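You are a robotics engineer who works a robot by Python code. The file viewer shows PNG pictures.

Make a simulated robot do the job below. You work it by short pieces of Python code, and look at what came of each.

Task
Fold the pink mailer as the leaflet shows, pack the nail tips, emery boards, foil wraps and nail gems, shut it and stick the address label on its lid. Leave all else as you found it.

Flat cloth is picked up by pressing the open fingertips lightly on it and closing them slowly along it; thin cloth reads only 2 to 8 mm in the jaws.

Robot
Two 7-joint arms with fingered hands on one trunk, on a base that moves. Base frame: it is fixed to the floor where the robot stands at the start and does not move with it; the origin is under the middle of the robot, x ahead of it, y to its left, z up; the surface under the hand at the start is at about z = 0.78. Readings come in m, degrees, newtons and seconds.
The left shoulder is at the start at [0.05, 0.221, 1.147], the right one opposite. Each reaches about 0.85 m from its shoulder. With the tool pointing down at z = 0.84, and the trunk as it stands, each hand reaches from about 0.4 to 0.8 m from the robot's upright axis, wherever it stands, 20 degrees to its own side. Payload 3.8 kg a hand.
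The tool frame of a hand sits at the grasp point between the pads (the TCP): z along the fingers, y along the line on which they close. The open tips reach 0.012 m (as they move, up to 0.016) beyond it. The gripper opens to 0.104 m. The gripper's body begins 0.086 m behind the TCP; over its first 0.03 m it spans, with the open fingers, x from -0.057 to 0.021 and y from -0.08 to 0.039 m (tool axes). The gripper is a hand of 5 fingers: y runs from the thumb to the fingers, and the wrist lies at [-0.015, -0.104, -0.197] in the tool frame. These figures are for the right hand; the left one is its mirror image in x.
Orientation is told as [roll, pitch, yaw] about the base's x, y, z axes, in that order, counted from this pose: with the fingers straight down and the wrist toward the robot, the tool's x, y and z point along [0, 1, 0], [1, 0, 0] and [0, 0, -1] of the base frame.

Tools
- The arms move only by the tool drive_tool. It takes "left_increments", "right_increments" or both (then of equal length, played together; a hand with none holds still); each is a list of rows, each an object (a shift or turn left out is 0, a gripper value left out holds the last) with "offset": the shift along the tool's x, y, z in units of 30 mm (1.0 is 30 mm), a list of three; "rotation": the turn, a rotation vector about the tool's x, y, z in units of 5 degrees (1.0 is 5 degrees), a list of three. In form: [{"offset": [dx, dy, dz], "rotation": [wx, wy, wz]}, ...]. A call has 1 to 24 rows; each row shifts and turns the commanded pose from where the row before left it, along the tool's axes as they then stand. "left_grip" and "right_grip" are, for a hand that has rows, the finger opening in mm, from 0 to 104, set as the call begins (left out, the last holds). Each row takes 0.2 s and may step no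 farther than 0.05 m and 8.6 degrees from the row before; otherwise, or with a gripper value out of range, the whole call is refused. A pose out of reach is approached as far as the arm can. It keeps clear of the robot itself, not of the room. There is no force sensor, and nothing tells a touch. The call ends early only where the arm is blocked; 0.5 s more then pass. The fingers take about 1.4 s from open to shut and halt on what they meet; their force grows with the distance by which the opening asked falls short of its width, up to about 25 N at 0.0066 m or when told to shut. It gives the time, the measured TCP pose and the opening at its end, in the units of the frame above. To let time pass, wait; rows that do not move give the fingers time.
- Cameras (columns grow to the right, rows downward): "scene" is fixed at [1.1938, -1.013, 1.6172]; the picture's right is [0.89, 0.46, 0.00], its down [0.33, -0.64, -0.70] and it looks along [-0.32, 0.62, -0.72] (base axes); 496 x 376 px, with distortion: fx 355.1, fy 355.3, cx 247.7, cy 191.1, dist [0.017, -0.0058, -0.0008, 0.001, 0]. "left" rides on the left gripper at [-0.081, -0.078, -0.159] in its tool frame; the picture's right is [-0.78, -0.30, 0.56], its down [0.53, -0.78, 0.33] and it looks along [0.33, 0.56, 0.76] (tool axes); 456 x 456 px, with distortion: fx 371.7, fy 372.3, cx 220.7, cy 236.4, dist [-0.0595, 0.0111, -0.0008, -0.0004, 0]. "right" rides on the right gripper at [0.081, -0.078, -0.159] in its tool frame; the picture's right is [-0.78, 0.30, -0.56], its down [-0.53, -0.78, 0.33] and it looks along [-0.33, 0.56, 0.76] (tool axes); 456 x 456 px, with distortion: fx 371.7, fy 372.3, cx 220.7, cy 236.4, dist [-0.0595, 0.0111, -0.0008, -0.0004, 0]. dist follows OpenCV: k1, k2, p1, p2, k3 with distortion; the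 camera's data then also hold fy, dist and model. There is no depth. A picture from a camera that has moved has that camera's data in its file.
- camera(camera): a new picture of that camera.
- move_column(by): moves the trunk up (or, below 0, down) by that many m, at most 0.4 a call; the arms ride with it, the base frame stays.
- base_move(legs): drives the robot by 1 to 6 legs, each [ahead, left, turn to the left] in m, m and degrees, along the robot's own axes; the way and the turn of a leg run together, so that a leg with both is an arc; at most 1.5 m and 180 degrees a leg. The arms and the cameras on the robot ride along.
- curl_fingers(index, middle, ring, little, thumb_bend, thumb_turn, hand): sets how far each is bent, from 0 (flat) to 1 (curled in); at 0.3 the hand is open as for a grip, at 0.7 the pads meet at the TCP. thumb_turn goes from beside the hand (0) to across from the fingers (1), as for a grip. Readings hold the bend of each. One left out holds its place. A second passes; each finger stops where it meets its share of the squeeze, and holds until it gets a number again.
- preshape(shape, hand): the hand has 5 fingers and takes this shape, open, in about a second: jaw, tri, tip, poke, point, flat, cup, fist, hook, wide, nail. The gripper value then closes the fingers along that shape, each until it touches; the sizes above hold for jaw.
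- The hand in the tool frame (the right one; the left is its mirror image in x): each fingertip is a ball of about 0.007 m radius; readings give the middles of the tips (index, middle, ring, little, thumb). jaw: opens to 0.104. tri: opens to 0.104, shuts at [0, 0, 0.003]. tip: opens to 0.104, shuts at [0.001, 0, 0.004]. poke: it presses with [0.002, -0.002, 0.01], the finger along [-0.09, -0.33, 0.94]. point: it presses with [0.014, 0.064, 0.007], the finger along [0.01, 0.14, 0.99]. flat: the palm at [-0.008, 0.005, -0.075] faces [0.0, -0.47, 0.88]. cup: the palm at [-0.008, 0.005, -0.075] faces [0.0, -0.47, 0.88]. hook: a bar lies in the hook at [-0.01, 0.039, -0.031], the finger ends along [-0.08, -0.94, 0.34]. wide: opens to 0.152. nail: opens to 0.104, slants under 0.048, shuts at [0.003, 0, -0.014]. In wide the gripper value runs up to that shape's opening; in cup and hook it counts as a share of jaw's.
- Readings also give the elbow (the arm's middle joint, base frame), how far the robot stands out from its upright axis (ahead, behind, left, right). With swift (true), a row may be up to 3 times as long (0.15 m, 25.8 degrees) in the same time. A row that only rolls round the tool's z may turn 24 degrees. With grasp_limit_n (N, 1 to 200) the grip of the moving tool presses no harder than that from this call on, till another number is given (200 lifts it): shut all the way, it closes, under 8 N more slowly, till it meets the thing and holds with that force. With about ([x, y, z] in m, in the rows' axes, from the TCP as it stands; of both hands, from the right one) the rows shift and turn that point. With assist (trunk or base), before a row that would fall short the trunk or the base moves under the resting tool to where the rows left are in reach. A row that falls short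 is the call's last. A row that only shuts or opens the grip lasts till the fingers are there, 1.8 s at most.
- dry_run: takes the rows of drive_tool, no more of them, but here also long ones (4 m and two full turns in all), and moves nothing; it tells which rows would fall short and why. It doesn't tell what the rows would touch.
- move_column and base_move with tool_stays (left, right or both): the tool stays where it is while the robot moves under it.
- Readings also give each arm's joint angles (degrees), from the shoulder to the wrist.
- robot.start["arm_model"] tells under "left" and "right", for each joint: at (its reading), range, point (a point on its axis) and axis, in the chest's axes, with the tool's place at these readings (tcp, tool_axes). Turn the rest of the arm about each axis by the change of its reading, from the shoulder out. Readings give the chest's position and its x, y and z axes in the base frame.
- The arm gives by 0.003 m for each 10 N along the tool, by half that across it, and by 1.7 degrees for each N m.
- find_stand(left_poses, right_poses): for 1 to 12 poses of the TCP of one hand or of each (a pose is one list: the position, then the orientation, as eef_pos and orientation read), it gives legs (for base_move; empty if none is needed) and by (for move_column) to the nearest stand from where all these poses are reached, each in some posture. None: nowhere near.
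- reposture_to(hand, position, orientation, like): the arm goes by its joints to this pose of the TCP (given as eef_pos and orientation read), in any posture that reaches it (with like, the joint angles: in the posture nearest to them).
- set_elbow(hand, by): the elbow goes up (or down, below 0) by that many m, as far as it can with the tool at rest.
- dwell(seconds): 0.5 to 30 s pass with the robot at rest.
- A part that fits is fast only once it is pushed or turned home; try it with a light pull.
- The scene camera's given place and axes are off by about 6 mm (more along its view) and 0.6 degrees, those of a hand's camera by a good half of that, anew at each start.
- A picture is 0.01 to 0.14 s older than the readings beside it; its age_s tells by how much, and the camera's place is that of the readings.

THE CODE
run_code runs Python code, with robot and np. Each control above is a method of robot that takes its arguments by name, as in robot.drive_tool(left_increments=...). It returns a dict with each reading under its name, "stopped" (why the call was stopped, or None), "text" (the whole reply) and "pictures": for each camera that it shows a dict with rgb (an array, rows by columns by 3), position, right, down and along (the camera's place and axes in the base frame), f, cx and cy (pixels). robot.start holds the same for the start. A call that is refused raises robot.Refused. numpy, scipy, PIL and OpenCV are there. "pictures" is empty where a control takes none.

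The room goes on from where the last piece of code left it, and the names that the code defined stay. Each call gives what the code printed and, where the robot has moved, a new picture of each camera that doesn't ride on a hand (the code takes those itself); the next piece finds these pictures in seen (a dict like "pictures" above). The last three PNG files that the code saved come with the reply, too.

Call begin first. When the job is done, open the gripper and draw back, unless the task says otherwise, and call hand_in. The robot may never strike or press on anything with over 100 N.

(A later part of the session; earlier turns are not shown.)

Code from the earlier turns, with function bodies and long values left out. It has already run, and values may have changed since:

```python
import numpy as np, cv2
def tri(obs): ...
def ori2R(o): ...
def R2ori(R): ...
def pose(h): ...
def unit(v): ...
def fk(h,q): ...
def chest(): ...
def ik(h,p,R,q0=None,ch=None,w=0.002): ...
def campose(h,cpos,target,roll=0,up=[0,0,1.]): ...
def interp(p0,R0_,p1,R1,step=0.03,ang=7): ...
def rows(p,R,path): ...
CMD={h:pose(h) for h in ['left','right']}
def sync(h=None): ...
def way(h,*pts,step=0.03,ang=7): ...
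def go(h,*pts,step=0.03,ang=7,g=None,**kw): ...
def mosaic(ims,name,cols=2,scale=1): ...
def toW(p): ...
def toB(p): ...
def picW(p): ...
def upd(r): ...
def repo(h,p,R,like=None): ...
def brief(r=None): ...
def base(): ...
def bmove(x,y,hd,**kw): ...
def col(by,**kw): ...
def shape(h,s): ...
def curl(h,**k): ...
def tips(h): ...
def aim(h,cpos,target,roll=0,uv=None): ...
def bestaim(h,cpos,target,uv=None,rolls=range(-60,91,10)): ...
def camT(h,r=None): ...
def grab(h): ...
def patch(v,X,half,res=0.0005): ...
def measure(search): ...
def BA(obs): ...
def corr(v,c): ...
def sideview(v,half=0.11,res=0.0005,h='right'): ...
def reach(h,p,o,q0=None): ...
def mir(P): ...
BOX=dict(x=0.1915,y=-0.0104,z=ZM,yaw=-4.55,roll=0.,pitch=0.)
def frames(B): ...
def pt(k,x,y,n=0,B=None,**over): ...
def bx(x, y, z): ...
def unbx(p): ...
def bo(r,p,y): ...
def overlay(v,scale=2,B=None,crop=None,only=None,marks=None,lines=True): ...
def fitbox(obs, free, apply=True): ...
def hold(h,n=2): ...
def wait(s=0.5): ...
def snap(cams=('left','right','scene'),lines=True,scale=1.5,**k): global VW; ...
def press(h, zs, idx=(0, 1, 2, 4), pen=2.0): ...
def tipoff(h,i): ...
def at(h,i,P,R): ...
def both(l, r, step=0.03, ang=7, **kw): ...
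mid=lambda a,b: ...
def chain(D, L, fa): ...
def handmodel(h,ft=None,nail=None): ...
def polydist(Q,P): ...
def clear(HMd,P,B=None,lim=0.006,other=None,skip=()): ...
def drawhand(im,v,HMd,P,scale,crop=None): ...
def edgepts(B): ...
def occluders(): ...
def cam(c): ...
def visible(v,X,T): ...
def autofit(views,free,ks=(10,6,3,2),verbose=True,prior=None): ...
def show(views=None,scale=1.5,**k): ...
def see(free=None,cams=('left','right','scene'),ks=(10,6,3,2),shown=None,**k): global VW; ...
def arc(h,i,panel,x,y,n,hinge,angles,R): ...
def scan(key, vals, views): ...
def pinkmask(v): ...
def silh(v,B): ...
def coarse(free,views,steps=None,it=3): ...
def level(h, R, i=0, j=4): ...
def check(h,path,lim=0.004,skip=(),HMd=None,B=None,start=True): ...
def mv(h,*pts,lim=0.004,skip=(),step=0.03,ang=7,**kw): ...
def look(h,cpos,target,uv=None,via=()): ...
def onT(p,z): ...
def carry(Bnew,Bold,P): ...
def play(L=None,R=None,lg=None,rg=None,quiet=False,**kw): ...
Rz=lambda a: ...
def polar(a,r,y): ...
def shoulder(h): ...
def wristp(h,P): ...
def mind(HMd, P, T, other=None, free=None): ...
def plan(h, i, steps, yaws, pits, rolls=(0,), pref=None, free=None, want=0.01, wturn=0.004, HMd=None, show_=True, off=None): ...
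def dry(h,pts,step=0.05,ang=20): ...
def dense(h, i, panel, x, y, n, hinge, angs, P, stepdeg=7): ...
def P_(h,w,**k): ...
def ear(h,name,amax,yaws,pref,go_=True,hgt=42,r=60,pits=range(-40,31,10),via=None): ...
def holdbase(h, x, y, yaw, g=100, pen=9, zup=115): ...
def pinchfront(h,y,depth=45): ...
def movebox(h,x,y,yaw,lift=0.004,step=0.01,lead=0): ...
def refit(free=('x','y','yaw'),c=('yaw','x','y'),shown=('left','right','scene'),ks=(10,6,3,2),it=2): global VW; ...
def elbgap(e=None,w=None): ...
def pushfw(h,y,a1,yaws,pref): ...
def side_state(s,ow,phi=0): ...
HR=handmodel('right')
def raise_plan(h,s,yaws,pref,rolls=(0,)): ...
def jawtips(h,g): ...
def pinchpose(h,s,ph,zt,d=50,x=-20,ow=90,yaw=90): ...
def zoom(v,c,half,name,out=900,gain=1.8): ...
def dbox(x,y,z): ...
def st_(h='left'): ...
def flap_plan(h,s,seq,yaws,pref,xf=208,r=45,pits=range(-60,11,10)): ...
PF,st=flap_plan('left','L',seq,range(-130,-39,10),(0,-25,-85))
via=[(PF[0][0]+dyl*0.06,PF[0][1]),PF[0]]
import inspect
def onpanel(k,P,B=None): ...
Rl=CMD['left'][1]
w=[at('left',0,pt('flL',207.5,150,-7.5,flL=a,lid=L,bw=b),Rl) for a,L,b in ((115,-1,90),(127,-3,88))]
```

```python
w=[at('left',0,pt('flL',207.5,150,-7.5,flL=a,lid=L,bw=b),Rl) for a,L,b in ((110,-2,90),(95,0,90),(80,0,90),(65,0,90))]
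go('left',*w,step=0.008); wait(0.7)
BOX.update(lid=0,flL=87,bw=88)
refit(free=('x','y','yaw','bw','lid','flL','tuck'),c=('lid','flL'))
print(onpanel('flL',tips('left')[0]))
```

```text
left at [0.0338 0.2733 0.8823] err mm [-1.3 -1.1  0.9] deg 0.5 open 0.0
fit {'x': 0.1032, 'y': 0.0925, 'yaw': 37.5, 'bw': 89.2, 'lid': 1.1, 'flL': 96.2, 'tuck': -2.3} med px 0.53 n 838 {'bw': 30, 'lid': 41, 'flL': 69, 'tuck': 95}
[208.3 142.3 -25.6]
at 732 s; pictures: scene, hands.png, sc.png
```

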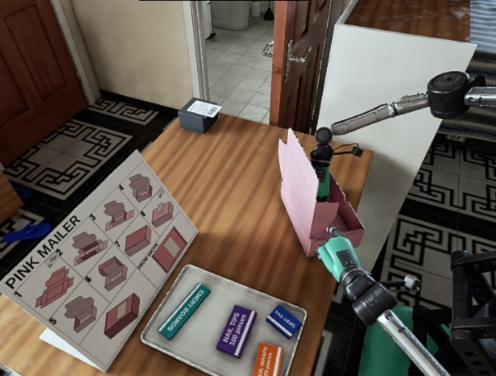

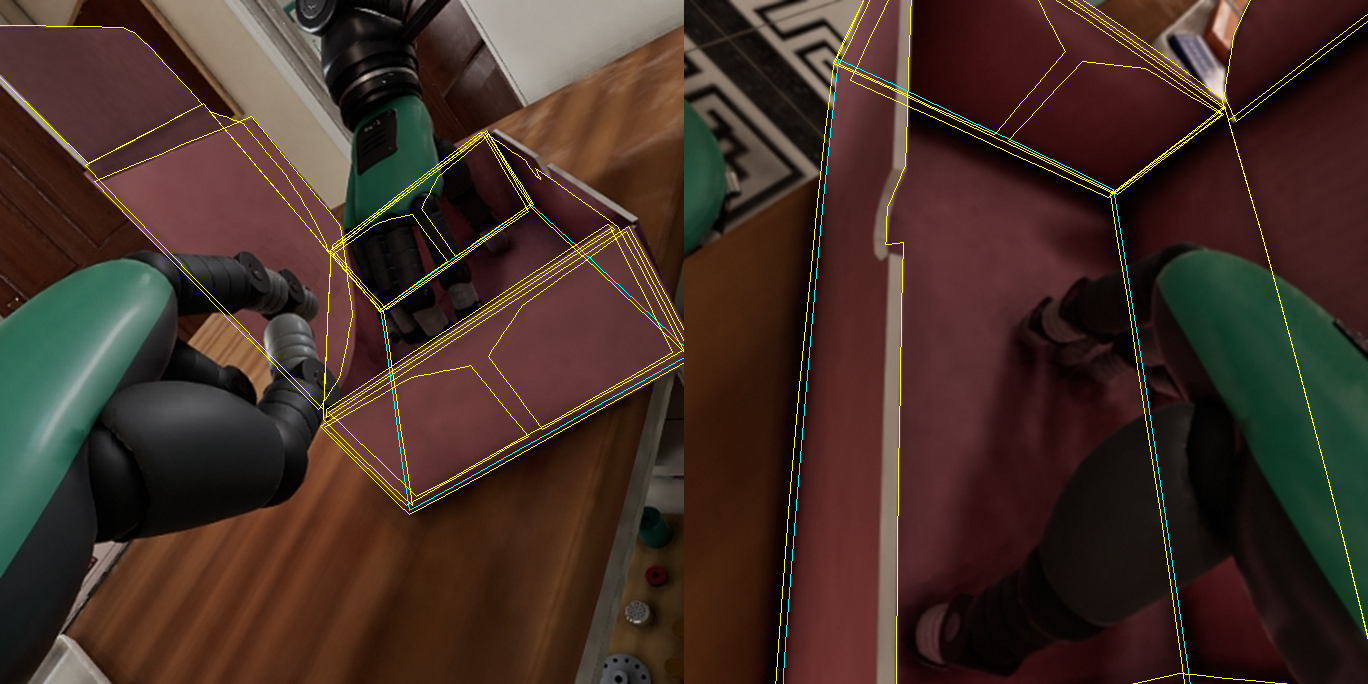

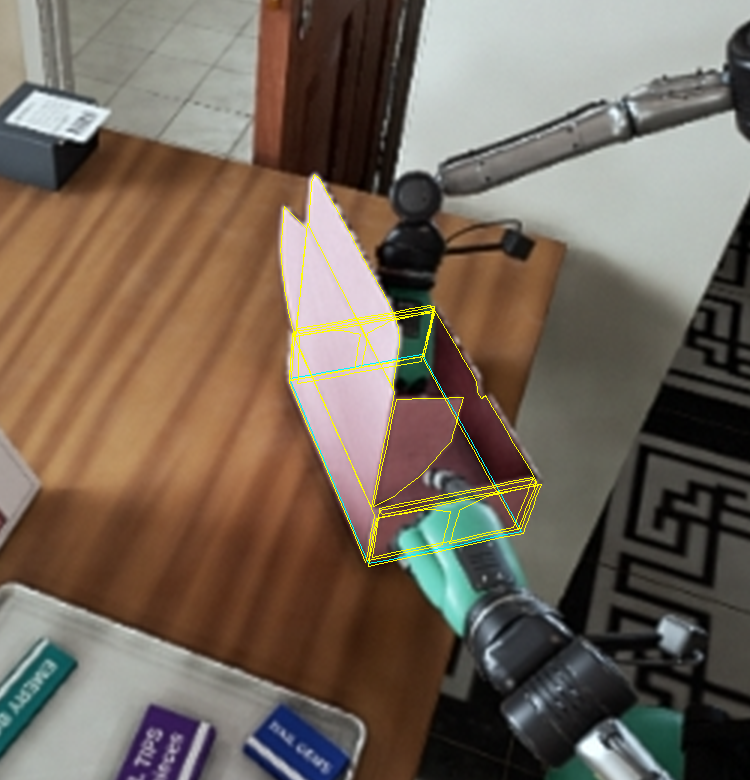

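```python
mv('left',CMD['left'][0]+dbox(-20,70,30),quiet=True)
sync('right'); Rr=CMD['right'][1]
mv('right',CMD['right'][0]+[0,0,0.02],skip=('base','table'),step=0.01,quiet=True)
mv('right',CMD['right'][0]+[0,0,0.10],quiet=True)
brief()
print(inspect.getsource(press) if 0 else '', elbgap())
refit(free=('x','y','yaw','bw','lid','flL','tuck','flR'),c=None,ks=(5,3,2))
```

```text
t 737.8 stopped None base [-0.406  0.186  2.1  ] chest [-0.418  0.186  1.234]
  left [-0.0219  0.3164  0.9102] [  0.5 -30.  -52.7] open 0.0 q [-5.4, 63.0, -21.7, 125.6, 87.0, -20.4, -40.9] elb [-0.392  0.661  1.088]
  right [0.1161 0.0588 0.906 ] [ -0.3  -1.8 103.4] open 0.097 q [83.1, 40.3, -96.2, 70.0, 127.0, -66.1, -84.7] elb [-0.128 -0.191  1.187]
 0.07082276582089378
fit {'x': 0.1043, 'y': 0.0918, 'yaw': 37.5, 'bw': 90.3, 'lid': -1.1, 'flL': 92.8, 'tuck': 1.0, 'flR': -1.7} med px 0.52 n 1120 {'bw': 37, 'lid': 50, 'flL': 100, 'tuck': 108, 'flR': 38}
at 738 s; pictures: scene, hands.png, sc.png
```

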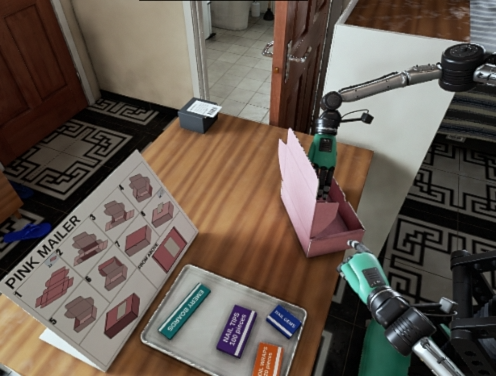

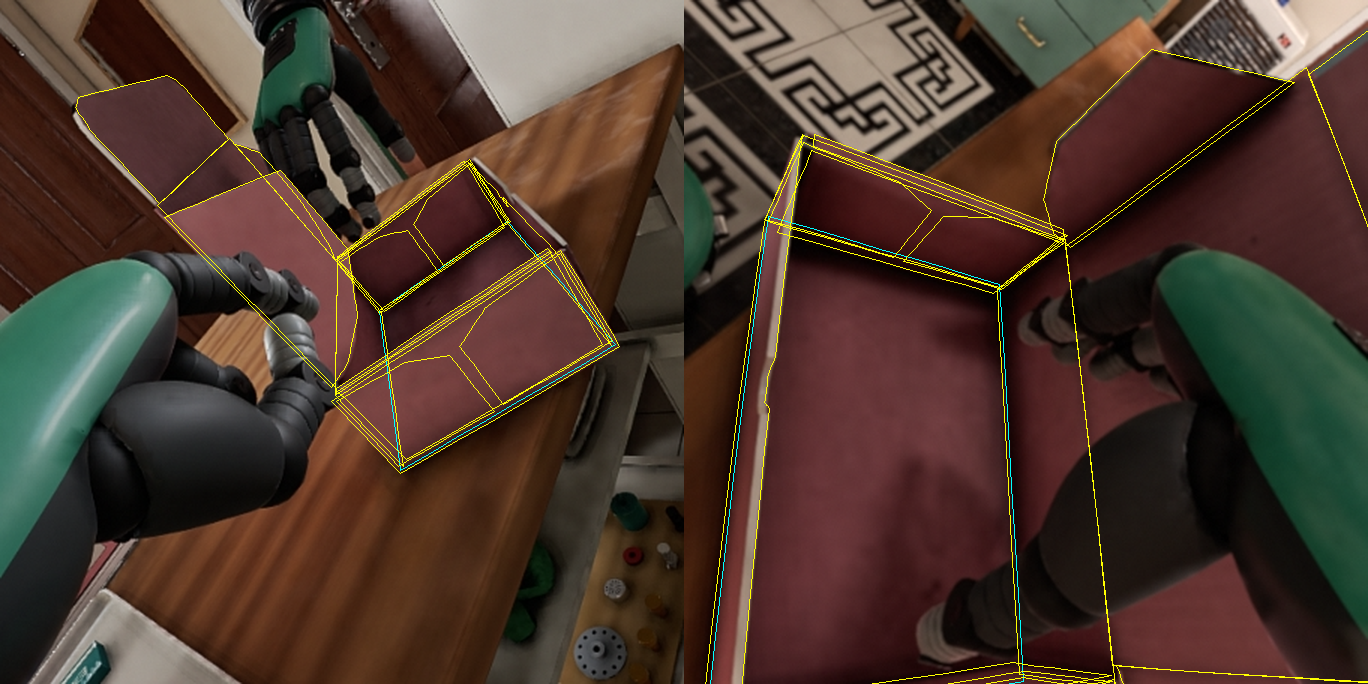

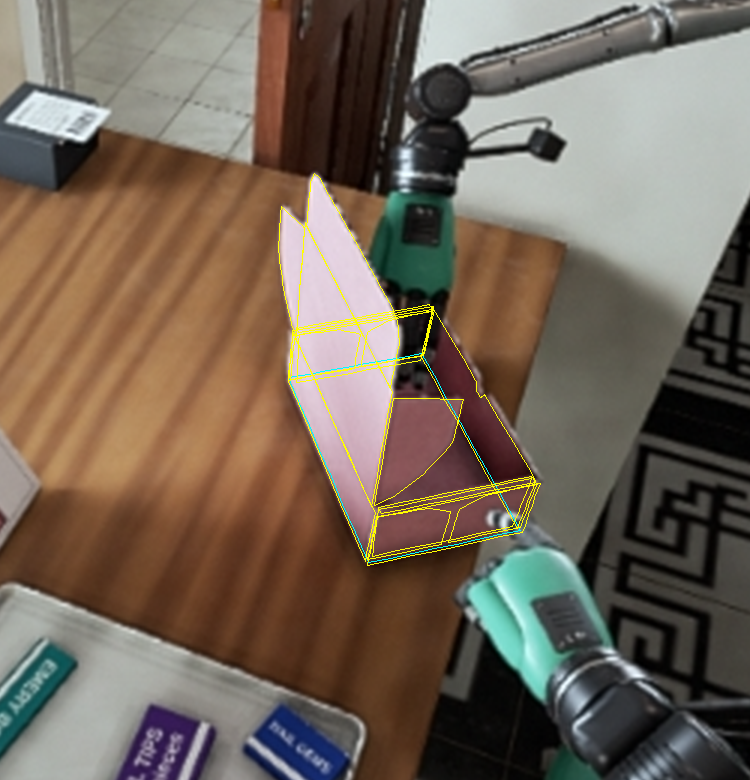

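```python
mv('left',(np.array([-0.06,0.42,0.95]),ori2R([0,-25,-45])),quiet=True)
P_('right',hold('right'),rg=50,quiet=True); wait(0.6)
mv('right',(bx(-60,-35,125),bo(0,0,25)),quiet=True)
pinchfront('right',-35)
movebox('right',0.12,0.16,5,lead=-8)
wait(0.5)
refit(free=('x','y','yaw','bw','lid','flL'),c=('yaw','x','y'))
print(elbgap())
```

```text
elbow lowered, gap 0.007
Traceback (most recent call last):
  File "code122", line 3, in <module>
    mv('right',(bx(-60,-35,125),bo(0,0,25)),quiet=True)
    ~~^^^^^^^^^^^^^^^^^^^^^^^^^^^^^^^^^^^^^^^^^^^^^^^^^
  File "code65", line 23, in play
    if elbgap()<0.015: raise RuntimeError('right elbow near the cabinet')
                       ^^^^^^^^^^^^^^^^^^^^^^^^^^^^^^^^^^^^^^^^^^^^^^^^^^
RuntimeError: right elbow near the cabinet
at 745 s; pictures: scene
```

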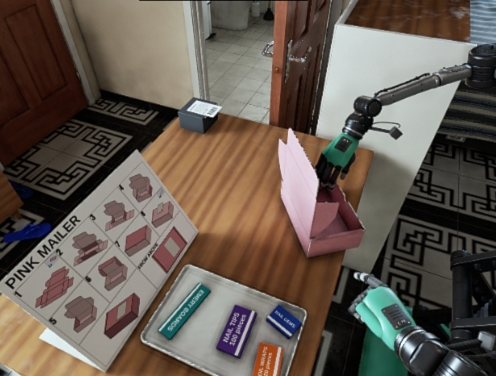

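```python
brief(); print(unbx(pose('right')[0]), R2ori(pose('right')[1]), elbgap())
```

```text
t 744.6 stopped None base [-0.406  0.186  2.1  ] chest [-0.418  0.186  1.234]
  left [-0.0612  0.4202  0.9499] [  0.3 -25.1 -45.1] open 0.0 q [-50.3, 61.8, 30.1, 134.6, 98.7, -28.5, -45.8] elb [-0.481  0.667  1.137]
  right [0.0847 0.0326 0.9001] [ 0.5 -0.4 69.2] open 0.0492 q [73.2, 58.8, -86.4, 97.4, 101.1, -46.2, -39.0] elb [-0.196 -0.264  1.171]
[-51.6 -35.  119.4] [ 0.5 -0.4 69.2] 0.007302615438324875
at 745 s; pictures: none, as the robot has not moved
```

```python
print(check('right',[(CMD['right'][0]+[0,0.07,0],CMD['right'][1])],lim=0.015))
bmove(-0.406,0.256,2); brief(); print(elbgap())
mv('right',(bx(-65,-20,125),bo(0,0,10)),quiet=True); print(elbgap())
refit(free=('x','y','yaw','bw','lid','flL'),c=('yaw','x','y'),shown=None)
pinchfront('right',-30); print(elbgap())
```

```text
{}
base [-0.4048  0.2582  2.3   ] None []
t 746.3 stopped None base [-0.405  0.258  2.3  ] chest [-0.418  0.253  1.235]
  left [-0.0604  0.4874  0.9504] [  0.3 -25.  -45.1] open 0.0 q [-50.3, 61.8, 30.1, 134.6, 98.8, -28.5, -45.8] elb [-0.482  0.737  1.136]
  right [0.0831 0.1023 0.8991] [ 0.6 -0.4 69.3] open 0.0492 q [73.2, 58.8, -86.5, 97.5, 101.1, -46.2, -39.0] elb [-0.195 -0.192  1.173]
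0.07412743706192448
0.06768980199395791
fit {'x': 0.105, 'y': 0.0913, 'yaw': 37.4, 'bw': 90.2, 'lid': -0.7, 'flL': 91.6} med px 0.50 n 1010 {'bw': 35, 'lid': 58, 'flL': 86}
[[-71.1, -22.3, 39.1], [-71.7, -38.1, 41.4], [-72.9, -55.2, 44.2], [-84.2, -27.8, 40.9]]
0.07088217039133157
at 754 s; pictures: scene
```

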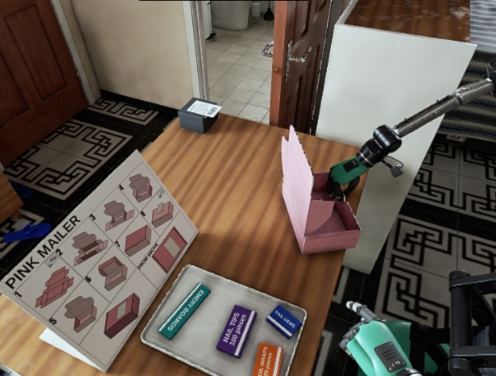

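```python
movebox('right',0.12,0.20,-20,lead=-8)
wait(0.5)
refit(free=('x','y','yaw','bw','lid','flL'),c=('yaw','x','y'))
print(elbgap()); brief()
```

```text
dry: every row is in reach
right at [0.0409 0.1988 0.8256] err mm [ 2.9  0.9 -1.6] deg 0.3 open 0.0
fit {'x': 0.1189, 'y': 0.1828, 'yaw': -33.0, 'bw': 89.7, 'lid': -1.6, 'flL': 94.9} med px 0.50 n 857 {'bw': 1, 'lid': 48, 'flL': 68}
0.1844176668251456
t 761.3 stopped None base [-0.405  0.258  2.3  ] chest [-0.418  0.255  1.235]
  left [-0.0605  0.4887  0.9496] [  0.2 -25.1 -45.1] open 0.0 q [-50.4, 61.8, 30.1, 134.7, 98.7, -28.5, -45.8] elb [-0.481  0.737  1.139]
  right [0.0408 0.1988 0.8256] [ -0.2  -0.4 -28.2] open 0.0 q [52.4, 29.5, -81.7, 105.2, 16.3, -96.3, 103.3] elb [-0.16  -0.078  1.058]
at 761 s; pictures: scene, hands.png, sc.png
```

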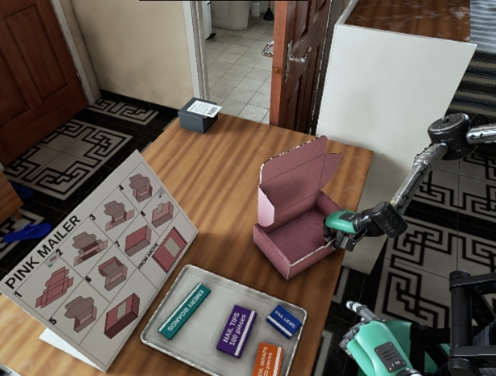

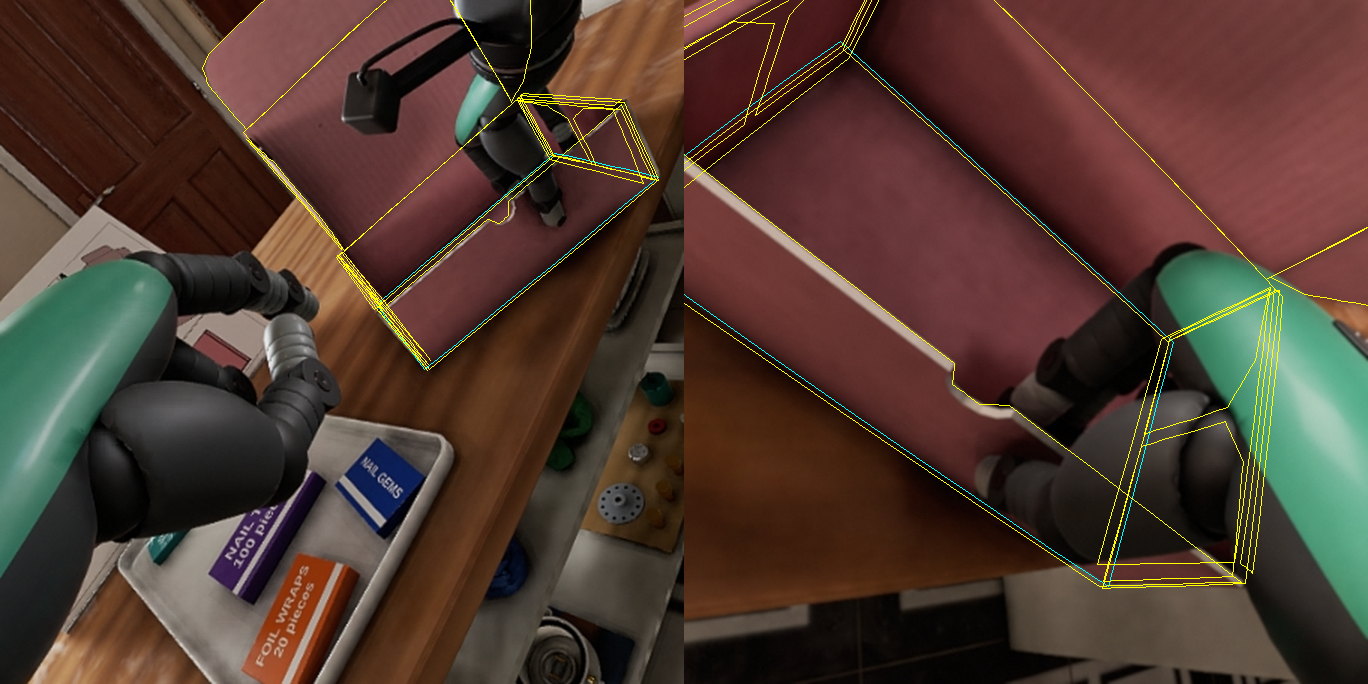

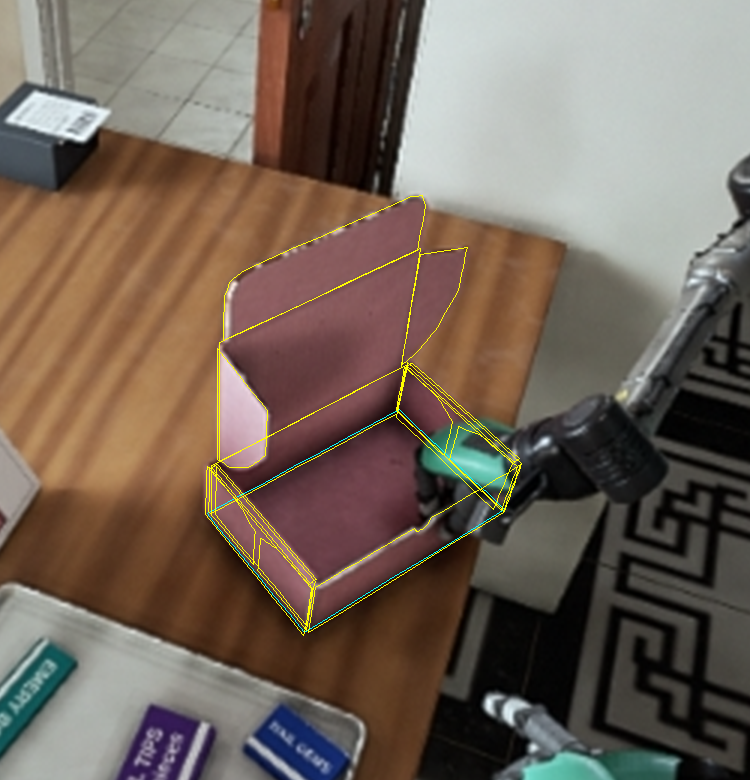

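```python
go('right',CMD['right'][0]+[0,0,0.003],CMD['right'][0]+[0,0.035,0.003],CMD['right'][0]+[0,0.035,0],step=0.008); BOX['y']+=0.035
P_('right',hold('right',3),rg=45,quiet=True); wait(0.6)
refit(free=('x','y','yaw','bw','lid','flL'),c=('yaw','x','y'),shown=None)
sync('right'); print(check('right',[(CMD['right'][0]+[0,0,0.09],CMD['right'][1])]))
go('right',CMD['right'][0]+[0,0,0.09],step=0.015,quiet=True)
mv('right',(bx(-40,-230,160),bo(0,-20,70)),quiet=True); print(elbgap())
shape('right','point'); shape('left','jaw')
refit(free=('x','y','yaw','bw','lid','flL','flR'),c=None)
brief()
```

```text
right at [0.0388 0.2343 0.826 ] err mm [ 0.8  1.4 -1.2] deg 0.4 open 0.0
fit {'x': 0.1162, 'y': 0.2162, 'yaw': -34.6, 'bw': 89.7, 'lid': -1.7, 'flL': 91.4} med px 0.49 n 836 {'bw': 1, 'lid': 48, 'flL': 68}
{}
NOTE: ['right hand out of reach, approached as far as the arm can: row 8 (row 8: joint 4 at its end (1 is at the shoulder); short by 0.022 m and 7.0 degrees)']
STOPPED: None
right [-0.0187  0.1039  0.9338] [  2.2 -14.4  15.9]
Traceback (most recent call last):
  File "code126", line 6, in <module>
    mv('right',(bx(-40,-230,160),bo(0,-20,70)),quiet=True); print(elbgap())
    ~~^^^^^^^^^^^^^^^^^^^^^^^^^^^^^^^^^^^^^^^^^^^^^^^^^^^^
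  File "code65", line 20, in play
    r=_play(L=L[i:j] if L else None,R=R[i:j],lg=lg,rg=rg,quiet=quiet or j<len(R),**kw); i=j
RuntimeError: move fell short
at 769 s; pictures: scene
```

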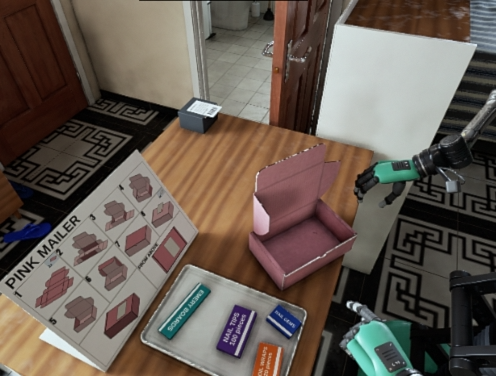

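```python
sync(); brief(); print(np.linalg.norm(wristp('right',pose('right'))-shoulder('right')))
mv('right',(bx(30,-230,140),bo(0,-20,70)),quiet=True); print(elbgap())
shape('right','point'); shape('left','jaw')
refit(free=('x','y','yaw','bw','lid','flL','flR'),c=None,shown=None)
holdbase('left',-10,28,-60,pen=11,zup=120)
refit(free=('x','y','yaw','bw','lid','flL','flR'),c=None)
brief()
```

```text
t 769.2 stopped None base [-0.405  0.258  2.3  ] chest [-0.419  0.254  1.235]
  left [-0.0604  0.4887  0.9496] [  0.2 -25.1 -45.1] open 0.0 q [-50.3, 61.8, 29.8, 134.5, 98.8, -28.4, -46.0] elb [-0.484  0.736  1.138]
  right [-0.0187  0.1039  0.9338] [  2.2 -14.4  15.9] open 0.0442 q [53.3, 79.9, -82.1, 143.8, 9.5, -51.8, 76.9] elb [-0.298 -0.247  1.184]
0.2536382595240094
0.12181931386324156
fit {'x': 0.124, 'y': 0.2149, 'yaw': -31.3, 'bw': 89.9, 'lid': -1.5, 'flL': 89.8, 'flR': 0.5} med px 0.53 n 1333 {'bw': 6, 'lid': 69, 'flL': 85, 'flR': 66}
left pressed: err mm [ 0.8 -2.1  7.7] tips z [10.4  9.7 13.1 31.2  7.6]
fit {'x': 0.1236, 'y': 0.2158, 'yaw': -31.1, 'bw': 90.0, 'lid': -1.6, 'flL': 94.3, 'flR': -0.7} med px 0.50 n 821 {'bw': 1, 'lid': 43, 'flL': 14, 'flR': 52}
t 783.9 stopped None base [-0.405  0.258  2.3  ] chest [-0.42   0.254  1.233]
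  left [0.1308 0.2419 0.7921] [  0.5  -1.6 -91.3] open 0.1003 q [54.6, 2.8, -50.8, 41.3, 76.7, -66.7, -75.9] elb [-0.146  0.477  1.061]
  right [0.0072 0.0105 0.9185] [  0.2 -20.1  34.9] open 0.0961 q [46.7, 95.0, -77.1, 127.4, 28.4, -6.0, 45.3] elb [-0.353 -0.26   1.237]
at 784 s; pictures: scene, hands.png, sc.png
```

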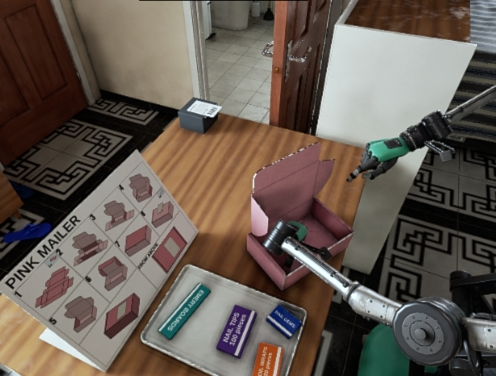

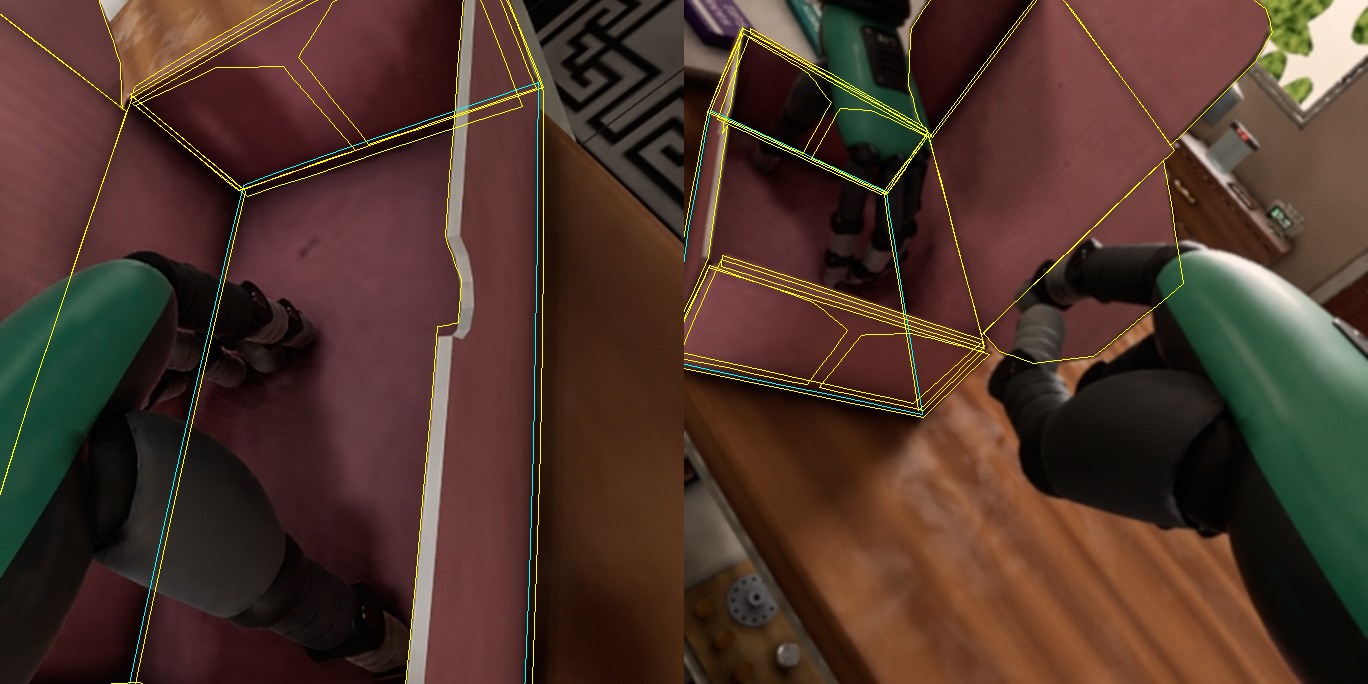

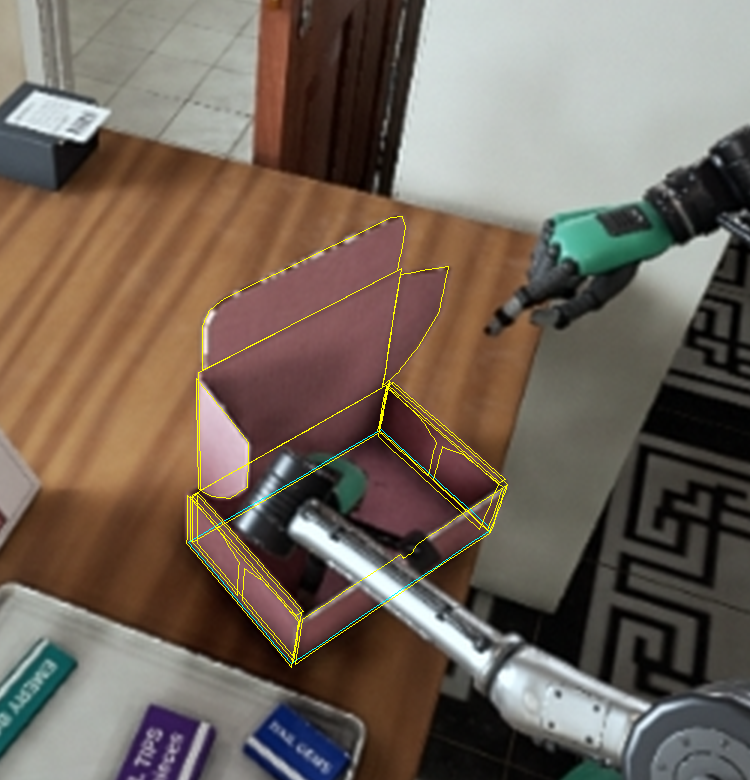

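```python
BOX['flL']=92
print('left hand vs leaning lid',clear(handmodel('left'),pose('left'),dict(BOX,lid=16),lim=0.015))
seq=[(-15,-1.6),(0,-1.6),(10,5),(20,11),(40,16),(60,14),(80,9),(100,3),(113,-1),(122,-4)]
PF,st=flap_plan('right','R',seq,range(60,111,10),(0,-30,85),r=43)
dyl=dbox(0,-1000,0)
via=[(PF[0][0]+dyl*0.06,PF[0][1]),PF[0]]
print(check('right',way('right',*via))); dry('right',via+PF[1:])
for P in via+PF[::3]:
    q,e,a,pts=ik('right',*P); print(np.round(q),round(e,3),np.round(pts[3],3),np.round(wristp('right',P),3),round(elbgap(pts[3],wristp('right',P)),3))
```

```text
left hand vs leaning lid {'t3-base': -2.7, 'r3-base': 3.1, 'm2-base': 13.9, 'i3-base': 0.4, 'm3-base': -0.3, 'l1-bw': 11.7, 'l2-bw': 9.5, 'l3-bw': 10.5, 'l1-lid': 12.7, 'l2-lid': 13.7, 'wrist-flL': -21.8, 'palm-flL': 1.8, 't3-table': 0.3, 'i3-table': 3.4, 'm3-table': 2.7, 'r3-table': 6.1}
(0, -60, 90) 13.6 i1-flR; (0, -60, 90) 9.1 i1-flR; (0, -50, 90) 11.7 i1-flR; (0, -40, 90) 15.8 i1-flR; (0, -40, 90) 25.0 i1-flR; (0, -40, 90) 28.2 i1-flR; (0, -40, 90) 28.2 i1-flR; (0, -40, 90) 26.5 i1-flR; (0, -40, 90) 24.7 i1-flR; (0, -40, 90) 23.3 i1-flR
{}
dry: every row is in reach
[ 42.  56. -78.  50.  21.  77.  44.] 0.0 [-0.244 -0.187  1.088] [-0.006 -0.246  0.867] 0.029
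[ 44.  51. -78.  51.  21.  71.  43.] 0.0 [-0.226 -0.17   1.08 ] [ 0.025 -0.194  0.867] 0.081
[ 44.  51. -78.  51.  21.  71.  43.] 0.0 [-0.226 -0.17   1.08 ] [ 0.025 -0.194  0.867] 0.081
[ 51.  71. -84.  84.  10.  44.  51.] 0.0 [-0.271 -0.229  1.151] [-0.011 -0.178  0.955] 0.076
[ 49.  71. -84.  91.  12.  37.  47.] 0.0 [-0.273 -0.229  1.147] [-0.025 -0.138  0.95 ] 0.084
[ 54.  67. -85.  88.  11.  35.  51.] 0.0 [-0.253 -0.219  1.143] [ 0.002 -0.118  0.96 ] 0.077
at 784 s; pictures: scene
```

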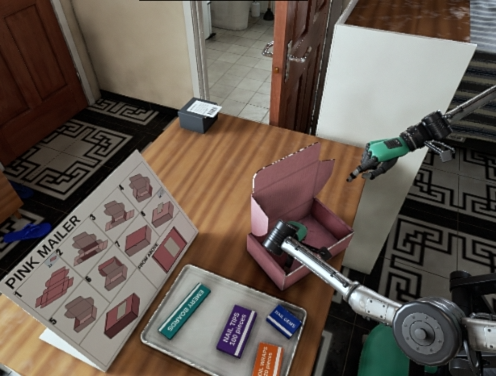

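```python
HL=handmodel('left')
for x,y,yw in ((-12,15,-35),(-12,30,-30),(-10,35,-20),(-14,20,-45)):
    print(x,y,yw,clear(HL,(bx(x,y,10),level('left',bo(0,0,yw))),dict(BOX,lid=16),lim=0.012,skip=('base','table')))
```

```text
-12 15 -35 {'t3-fw': 5.0, 't1-fw': 8.3, 't2-fw': 4.5, 'l1-bw': 12.0, 'l2-bw': 8.1, 'l3-bw': 9.1}
-12 30 -30 {'t3-fw': 2.3, 't1-fw': 6.2, 't2-fw': 1.8, 'l3-bw': 9.7, 'l2-bw': 8.7}
-10 35 -20 {'t3-fw': 0.2, 't1-fw': 5.2, 't2-fw': -0.3, 'l3-bw': 10.4, 'l2-bw': 9.4, 'r2-bw': 11.5}
-14 20 -45 {'t3-fw': 9.4, 't1-fw': 11.4, 't2-fw': 8.9, 'l3-bw': 11.6, 'l2-bw': 10.6, 'wrist-flL': 5.4}
at 784 s; pictures: none, as the robot has not moved
```

```python
sync('left'); go('left',CMD['left'][0]+[0,0,0.015],step=0.008,quiet=True)
R=level('left',bo(0,0,-38)); mv('left',(bx(-11,18,24),R),step=0.015,quiet=True,lim=0.002); press('left',3,pen=11)
refit(free=('x','y','yaw','bw','lid','flR'),c=None,shown=None)
print('left hand vs leaning lid',clear(handmodel('left'),pose('left'),dict(BOX,lid=16),lim=0.012,skip=('base','table')))
PF,st=flap_plan('right','R',seq,range(60,111,10),(0,-30,80),r=43)
via=[(PF[0][0]+dyl*0.04+[0,0,0.01],PF[0][1]),PF[0]]
assert dry('right',via+PF[1:])
mv('right',*via); wait(0.5); print(elbgap())
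go('right',*PF[1:8],step=0.008); wait(0.5)
BOX.update(lid=3,flR=100)
refit(free=('x','y','yaw','bw','lid','flR','flL','tuck'),c=('lid','flR'))
print(onpanel('flR',tips('right')[0]))
```

```text
left pressed: err mm [ 1.6 -0.8 -0.3] tips z [ 9.6  9.5 12.3 30.4  9. ]
fit {'x': 0.1233, 'y': 0.2152, 'yaw': -31.2, 'bw': 89.6, 'lid': -0.9, 'flR': -0.7} med px 0.50 n 852 {'bw': 1, 'lid': 44, 'flR': 50}
left hand vs leaning lid {'t3-fw': 8.9, 't1-fw': 11.0, 't2-fw': 8.4, 'l1-bw': 10.1, 'l2-bw': 6.1, 'l3-bw': 7.1, 'l1-lid': 11.4}
(0, -60, 90) 13.5 i1-flR; (0, -60, 90) 9.1 i1-flR; (0, -50, 90) 11.5 i1-flR; (0, -40, 90) 15.7 i1-flR; (0, -40, 90) 24.8 i1-flR; (0, -40, 90) 28.1 i1-flR; (0, -40, 90) 28.2 i1-flR; (0, -40, 90) 26.5 i1-flR; (0, -40, 90) 24.8 i1-flR; (0, -40, 90) 23.4 i1-flR
dry: every row is in reach
Traceback (most recent call last):
  File "code130", line 8, in <module>
    mv('right',*via); wait(0.5); print(elbgap())
    ~~^^^^^^^^^^^^^^
RuntimeError: would touch {'i3-flR': (0.4, '10/18')}
at 787 s; pictures: scene
```

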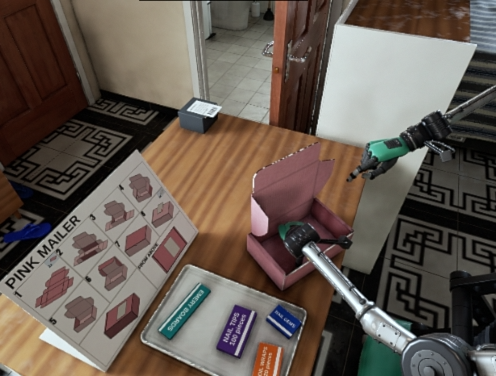

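```python
CMD['left']=(CMD['left'][0]-[0,0,0.0077],CMD['left'][1])
via=[(PF[0][0]+dyl*0.04+dbox(-60,0,10),PF[0][1]),(PF[0][0]+dyl*0.04,PF[0][1]),PF[0]]
assert dry('right',via+PF[1:])
mv('right',*via); wait(0.5); print(elbgap())
go('right',*PF[1:8],step=0.008); wait(0.5)
BOX.update(lid=3,flR=100)
refit(free=('x','y','yaw','bw','lid','flR','flL','tuck'),c=('lid','flR'))
print(onpanel('flR',tips('right')[0]))
```

```text
dry: every row is in reach
right at [0.1273 0.0041 0.8556] err mm [ 0.5  1.1 -2.9] deg 0.5 open 0.0961
0.08068150418631603
right at [0.078  0.057  0.8679] err mm [-1.1  0.6 -3.3] deg 0.4 open 0.0959
fit {'x': 0.1246, 'y': 0.2145, 'yaw': -31.1, 'bw': 90.0, 'lid': 1.3, 'flR': 98.0, 'flL': 94.8, 'tuck': 1.1} med px 0.51 n 825 {'bw': 1, 'lid': 57, 'flR': 63, 'flL': 53, 'tuck': 102}
[ 205.5 -154.5   -8.5]
at 798 s; pictures: scene, hands.png, sc.png
```

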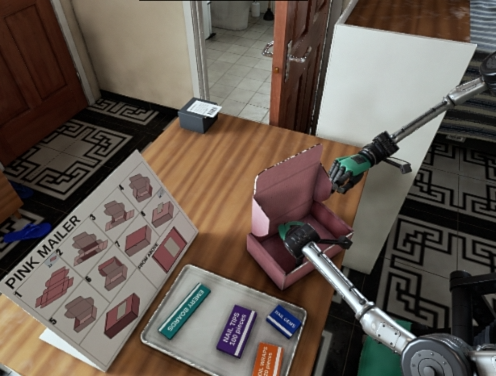

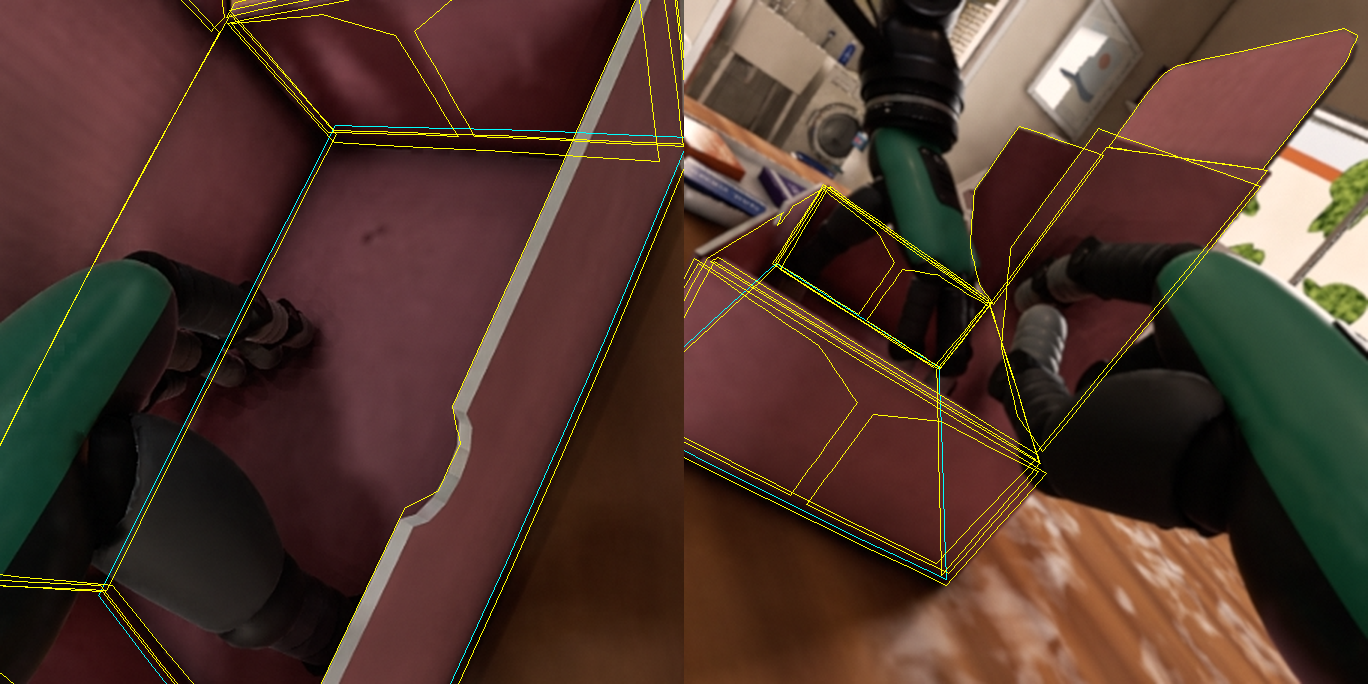

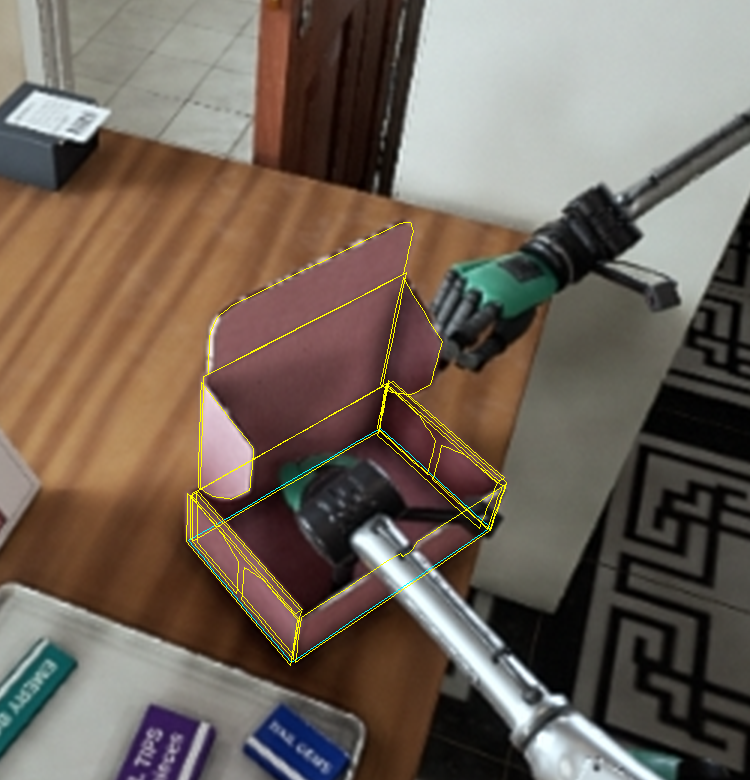

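```python
Rr=CMD['right'][1]
w=[at('right',0,pt('flR',208,-151,-6.5,flR=a,lid=L),Rr) for a,L in ((113,-2),(124,-5))]
go('right',*w,step=0.008); wait(0.5)
BOX.update(lid=-4,flR=123)
refit(free=('x','y','yaw','lid','flR','flL','tuck'),c=('lid','flR'),shown=None)
print(onpanel('flR',tips('right')[0]))
w=[at('right',0,pt('flR',208,-151,-7.5,flR=a,lid=L),Rr) for a,L in ((110,-2),(95,0),(80,0),(65,0))]
go('right',*w,step=0.008); wait(0.7)
BOX.update(lid=0,flR=92)
refit(free=('x','y','yaw','lid','flR','flL','tuck'),c=('lid','flR'))
```

```text
right at [0.0992 0.0664 0.8702] err mm [-2.  -0.6 -4.7] deg 0.4 open 0.0
fit {'x': 0.1234, 'y': 0.2147, 'yaw': -31.2, 'lid': -5.5, 'flR': 126.6, 'flL': 94.3, 'tuck': 3.8} med px 0.52 n 789 {'lid': 39, 'flR': 66, 'flL': 58, 'tuck': 94}
[ 202.5 -150.9   -8.7]
right at [0.0754 0.0311 0.8699] err mm [-0.8  0.4 -2.6] deg 0.4 open 0.0001
fit {'x': 0.1225, 'y': 0.2147, 'yaw': -31.3, 'lid': -3.3, 'flR': 91.0, 'flL': 94.2, 'tuck': 5.0} med px 0.52 n 833 {'lid': 59, 'flR': 65, 'flL': 54, 'tuck': 100}
at 806 s; pictures: scene, hands.png, sc.png
```

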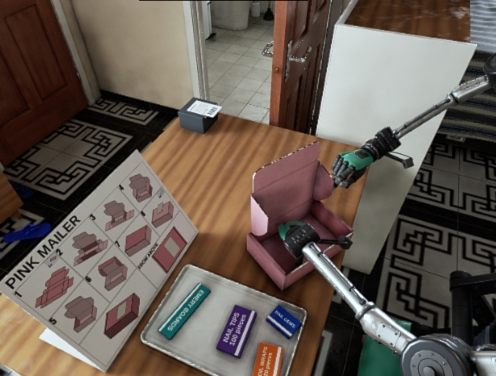

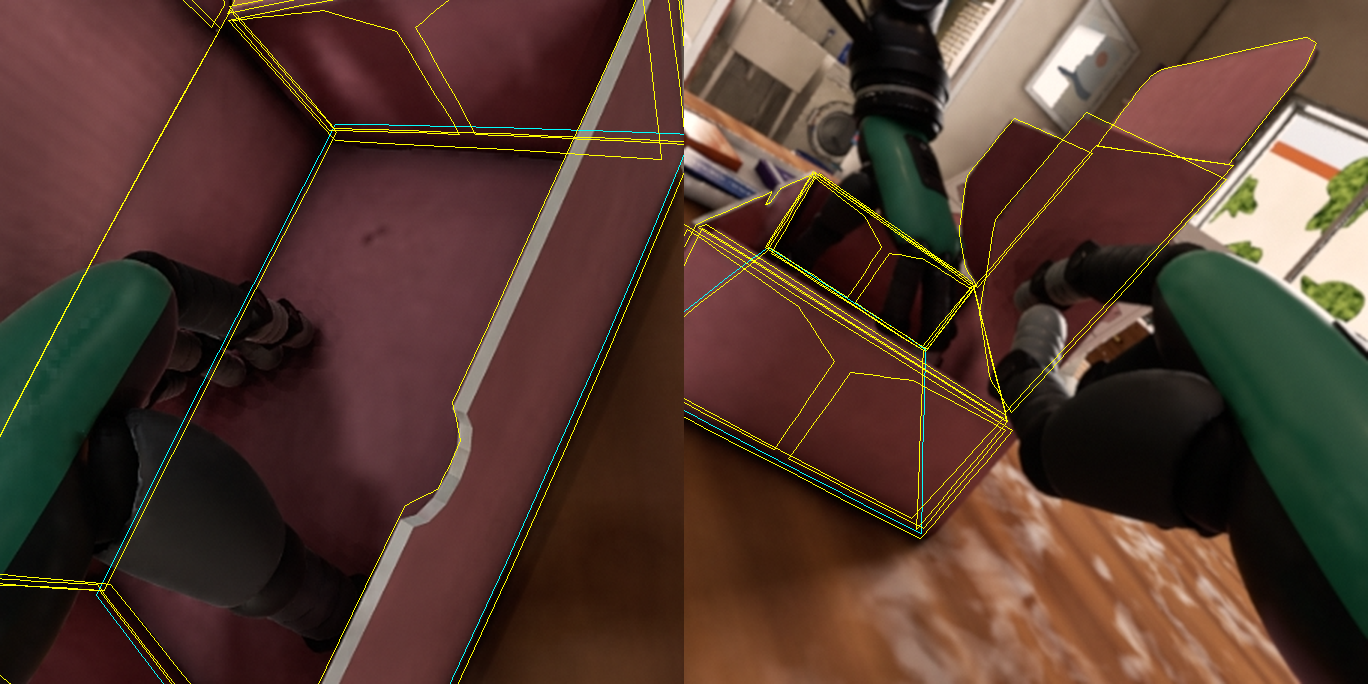

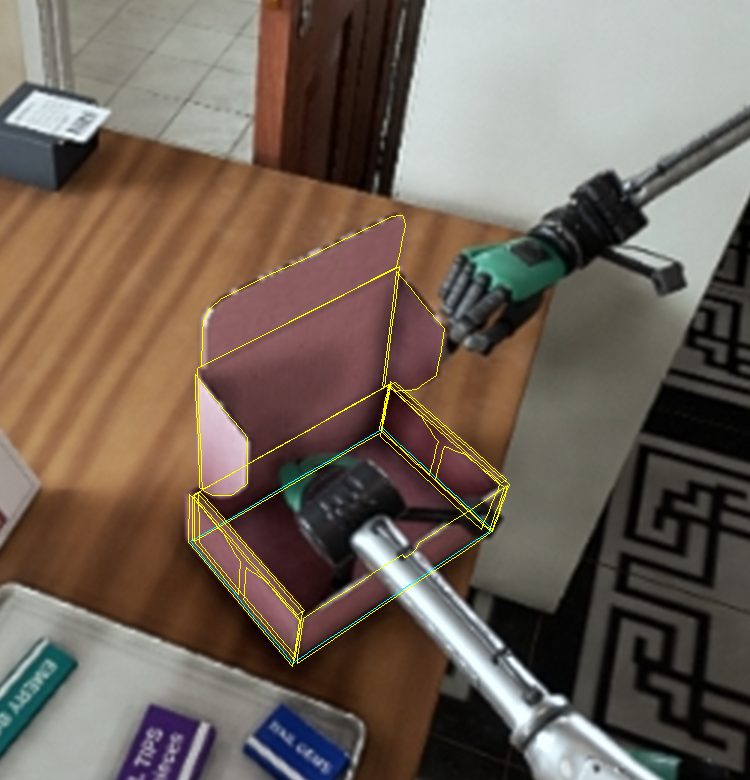

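```python
mv('right',CMD['right'][0]+dbox(-30,-50,30),quiet=True)
go('left',CMD['left'][0]+[0,0,0.02],step=0.008,quiet=True)
mv('left',CMD['left'][0]+[0,0,0.10],quiet=True)
mv('left',(bx(-60,150,200),bo(0,0,-20)),quiet=True)
shape('right','jaw')
refit(free=('x','y','yaw','bw','lid','flR','flL','tuck'),c=None,shown=None)
HR=handmodel('right')
for x,y,yw in ((-10,-28,60),(-14,-30,60),(-16,-30,70),(-12,-30,50)):
    print(x,y,yw,[clear(HR,(bx(x,y,z),level('right',bo(0,0,yw))),lim=0.012,skip=('base','table')) for z in (10,60,110)])
brief()
```

```text
Traceback (most recent call last):
  File "code133", line 4, in <module>
    mv('left',(bx(-60,150,200),bo(0,0,-20)),quiet=True)
    ~~^^^^^^^^^^^^^^^^^^^^^^^^^^^^^^^^^^^^^^^^^^^^^^^^^
RuntimeError: would touch {'l3-flL': (-7.9, '10/18'), 'l2-flL': (-8.2, '10/18'), 'r3-flL': (-7.8, '12/18'), 'r2-flL': (-8.8, '12/18'), 'm2-flL': (-4.2, '14/18'), 'm3-flL': (-3.2, '14/18')}
at 809 s; pictures: scene
```

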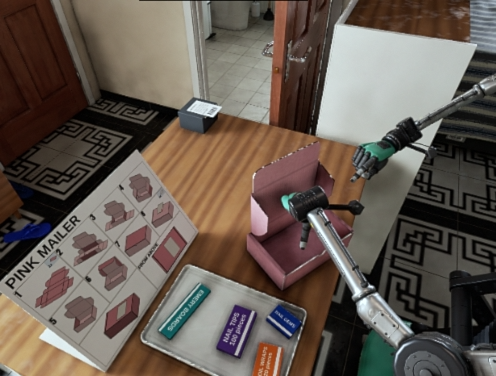

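```python
mv('left',(bx(-85,40,140),bo(0,0,-30)),(bx(-85,170,200),bo(0,0,-20)),quiet=True)
shape('right','jaw')
refit(free=('x','y','yaw','bw','lid','flR','flL','tuck'),c=None,shown=None)
HR=handmodel('right')
for x,y,yw in ((-10,-28,60),(-14,-30,60),(-16,-30,70),(-12,-30,50)):
    print(x,y,yw,[clear(HR,(bx(x,y,z),level('right',bo(0,0,yw))),lim=0.012,skip=('base','table')) for z in (10,60,110)])
brief()
```

```text
fit {'x': 0.1249, 'y': 0.2145, 'yaw': -31.4, 'bw': 86.4, 'lid': 4.2, 'flR': 89.4, 'flL': 93.3, 'tuck': -2.9} med px 0.57 n 961 {'bw': 22, 'lid': 77, 'flR': 65, 'flL': 77, 'tuck': 112}
-10 -28 60 [{}, {'palm-flR': 11.3}, {}]
-14 -30 60 [{}, {}, {}]
-16 -30 70 [{'wrist-flR': 4.7, 'palm-flR': 10.0}, {'wrist-flR': 6.2, 'palm-flR': 8.8}, {}]
-12 -30 50 [{}, {}, {}]
t 812.1 stopped None base [-0.405  0.258  2.3  ] chest [-0.418  0.255  1.233]
  left [0.1379 0.4022 0.9836] [  0.2   1.1 -51.2] open 0.1002 q [53.1, 36.3, -41.1, 91.4, 67.6, -75.2, -17.7] elb [-0.191  0.64   1.09 ]
  right [0.0279 0.0055 0.8985] [  0.6 -40.   58.3] open 0.0974 q [83.0, 82.7, -122.2, 99.7, 21.9, 41.9, 40.9] elb [-0.301 -0.248  1.203]
at 812 s; pictures: scene
```

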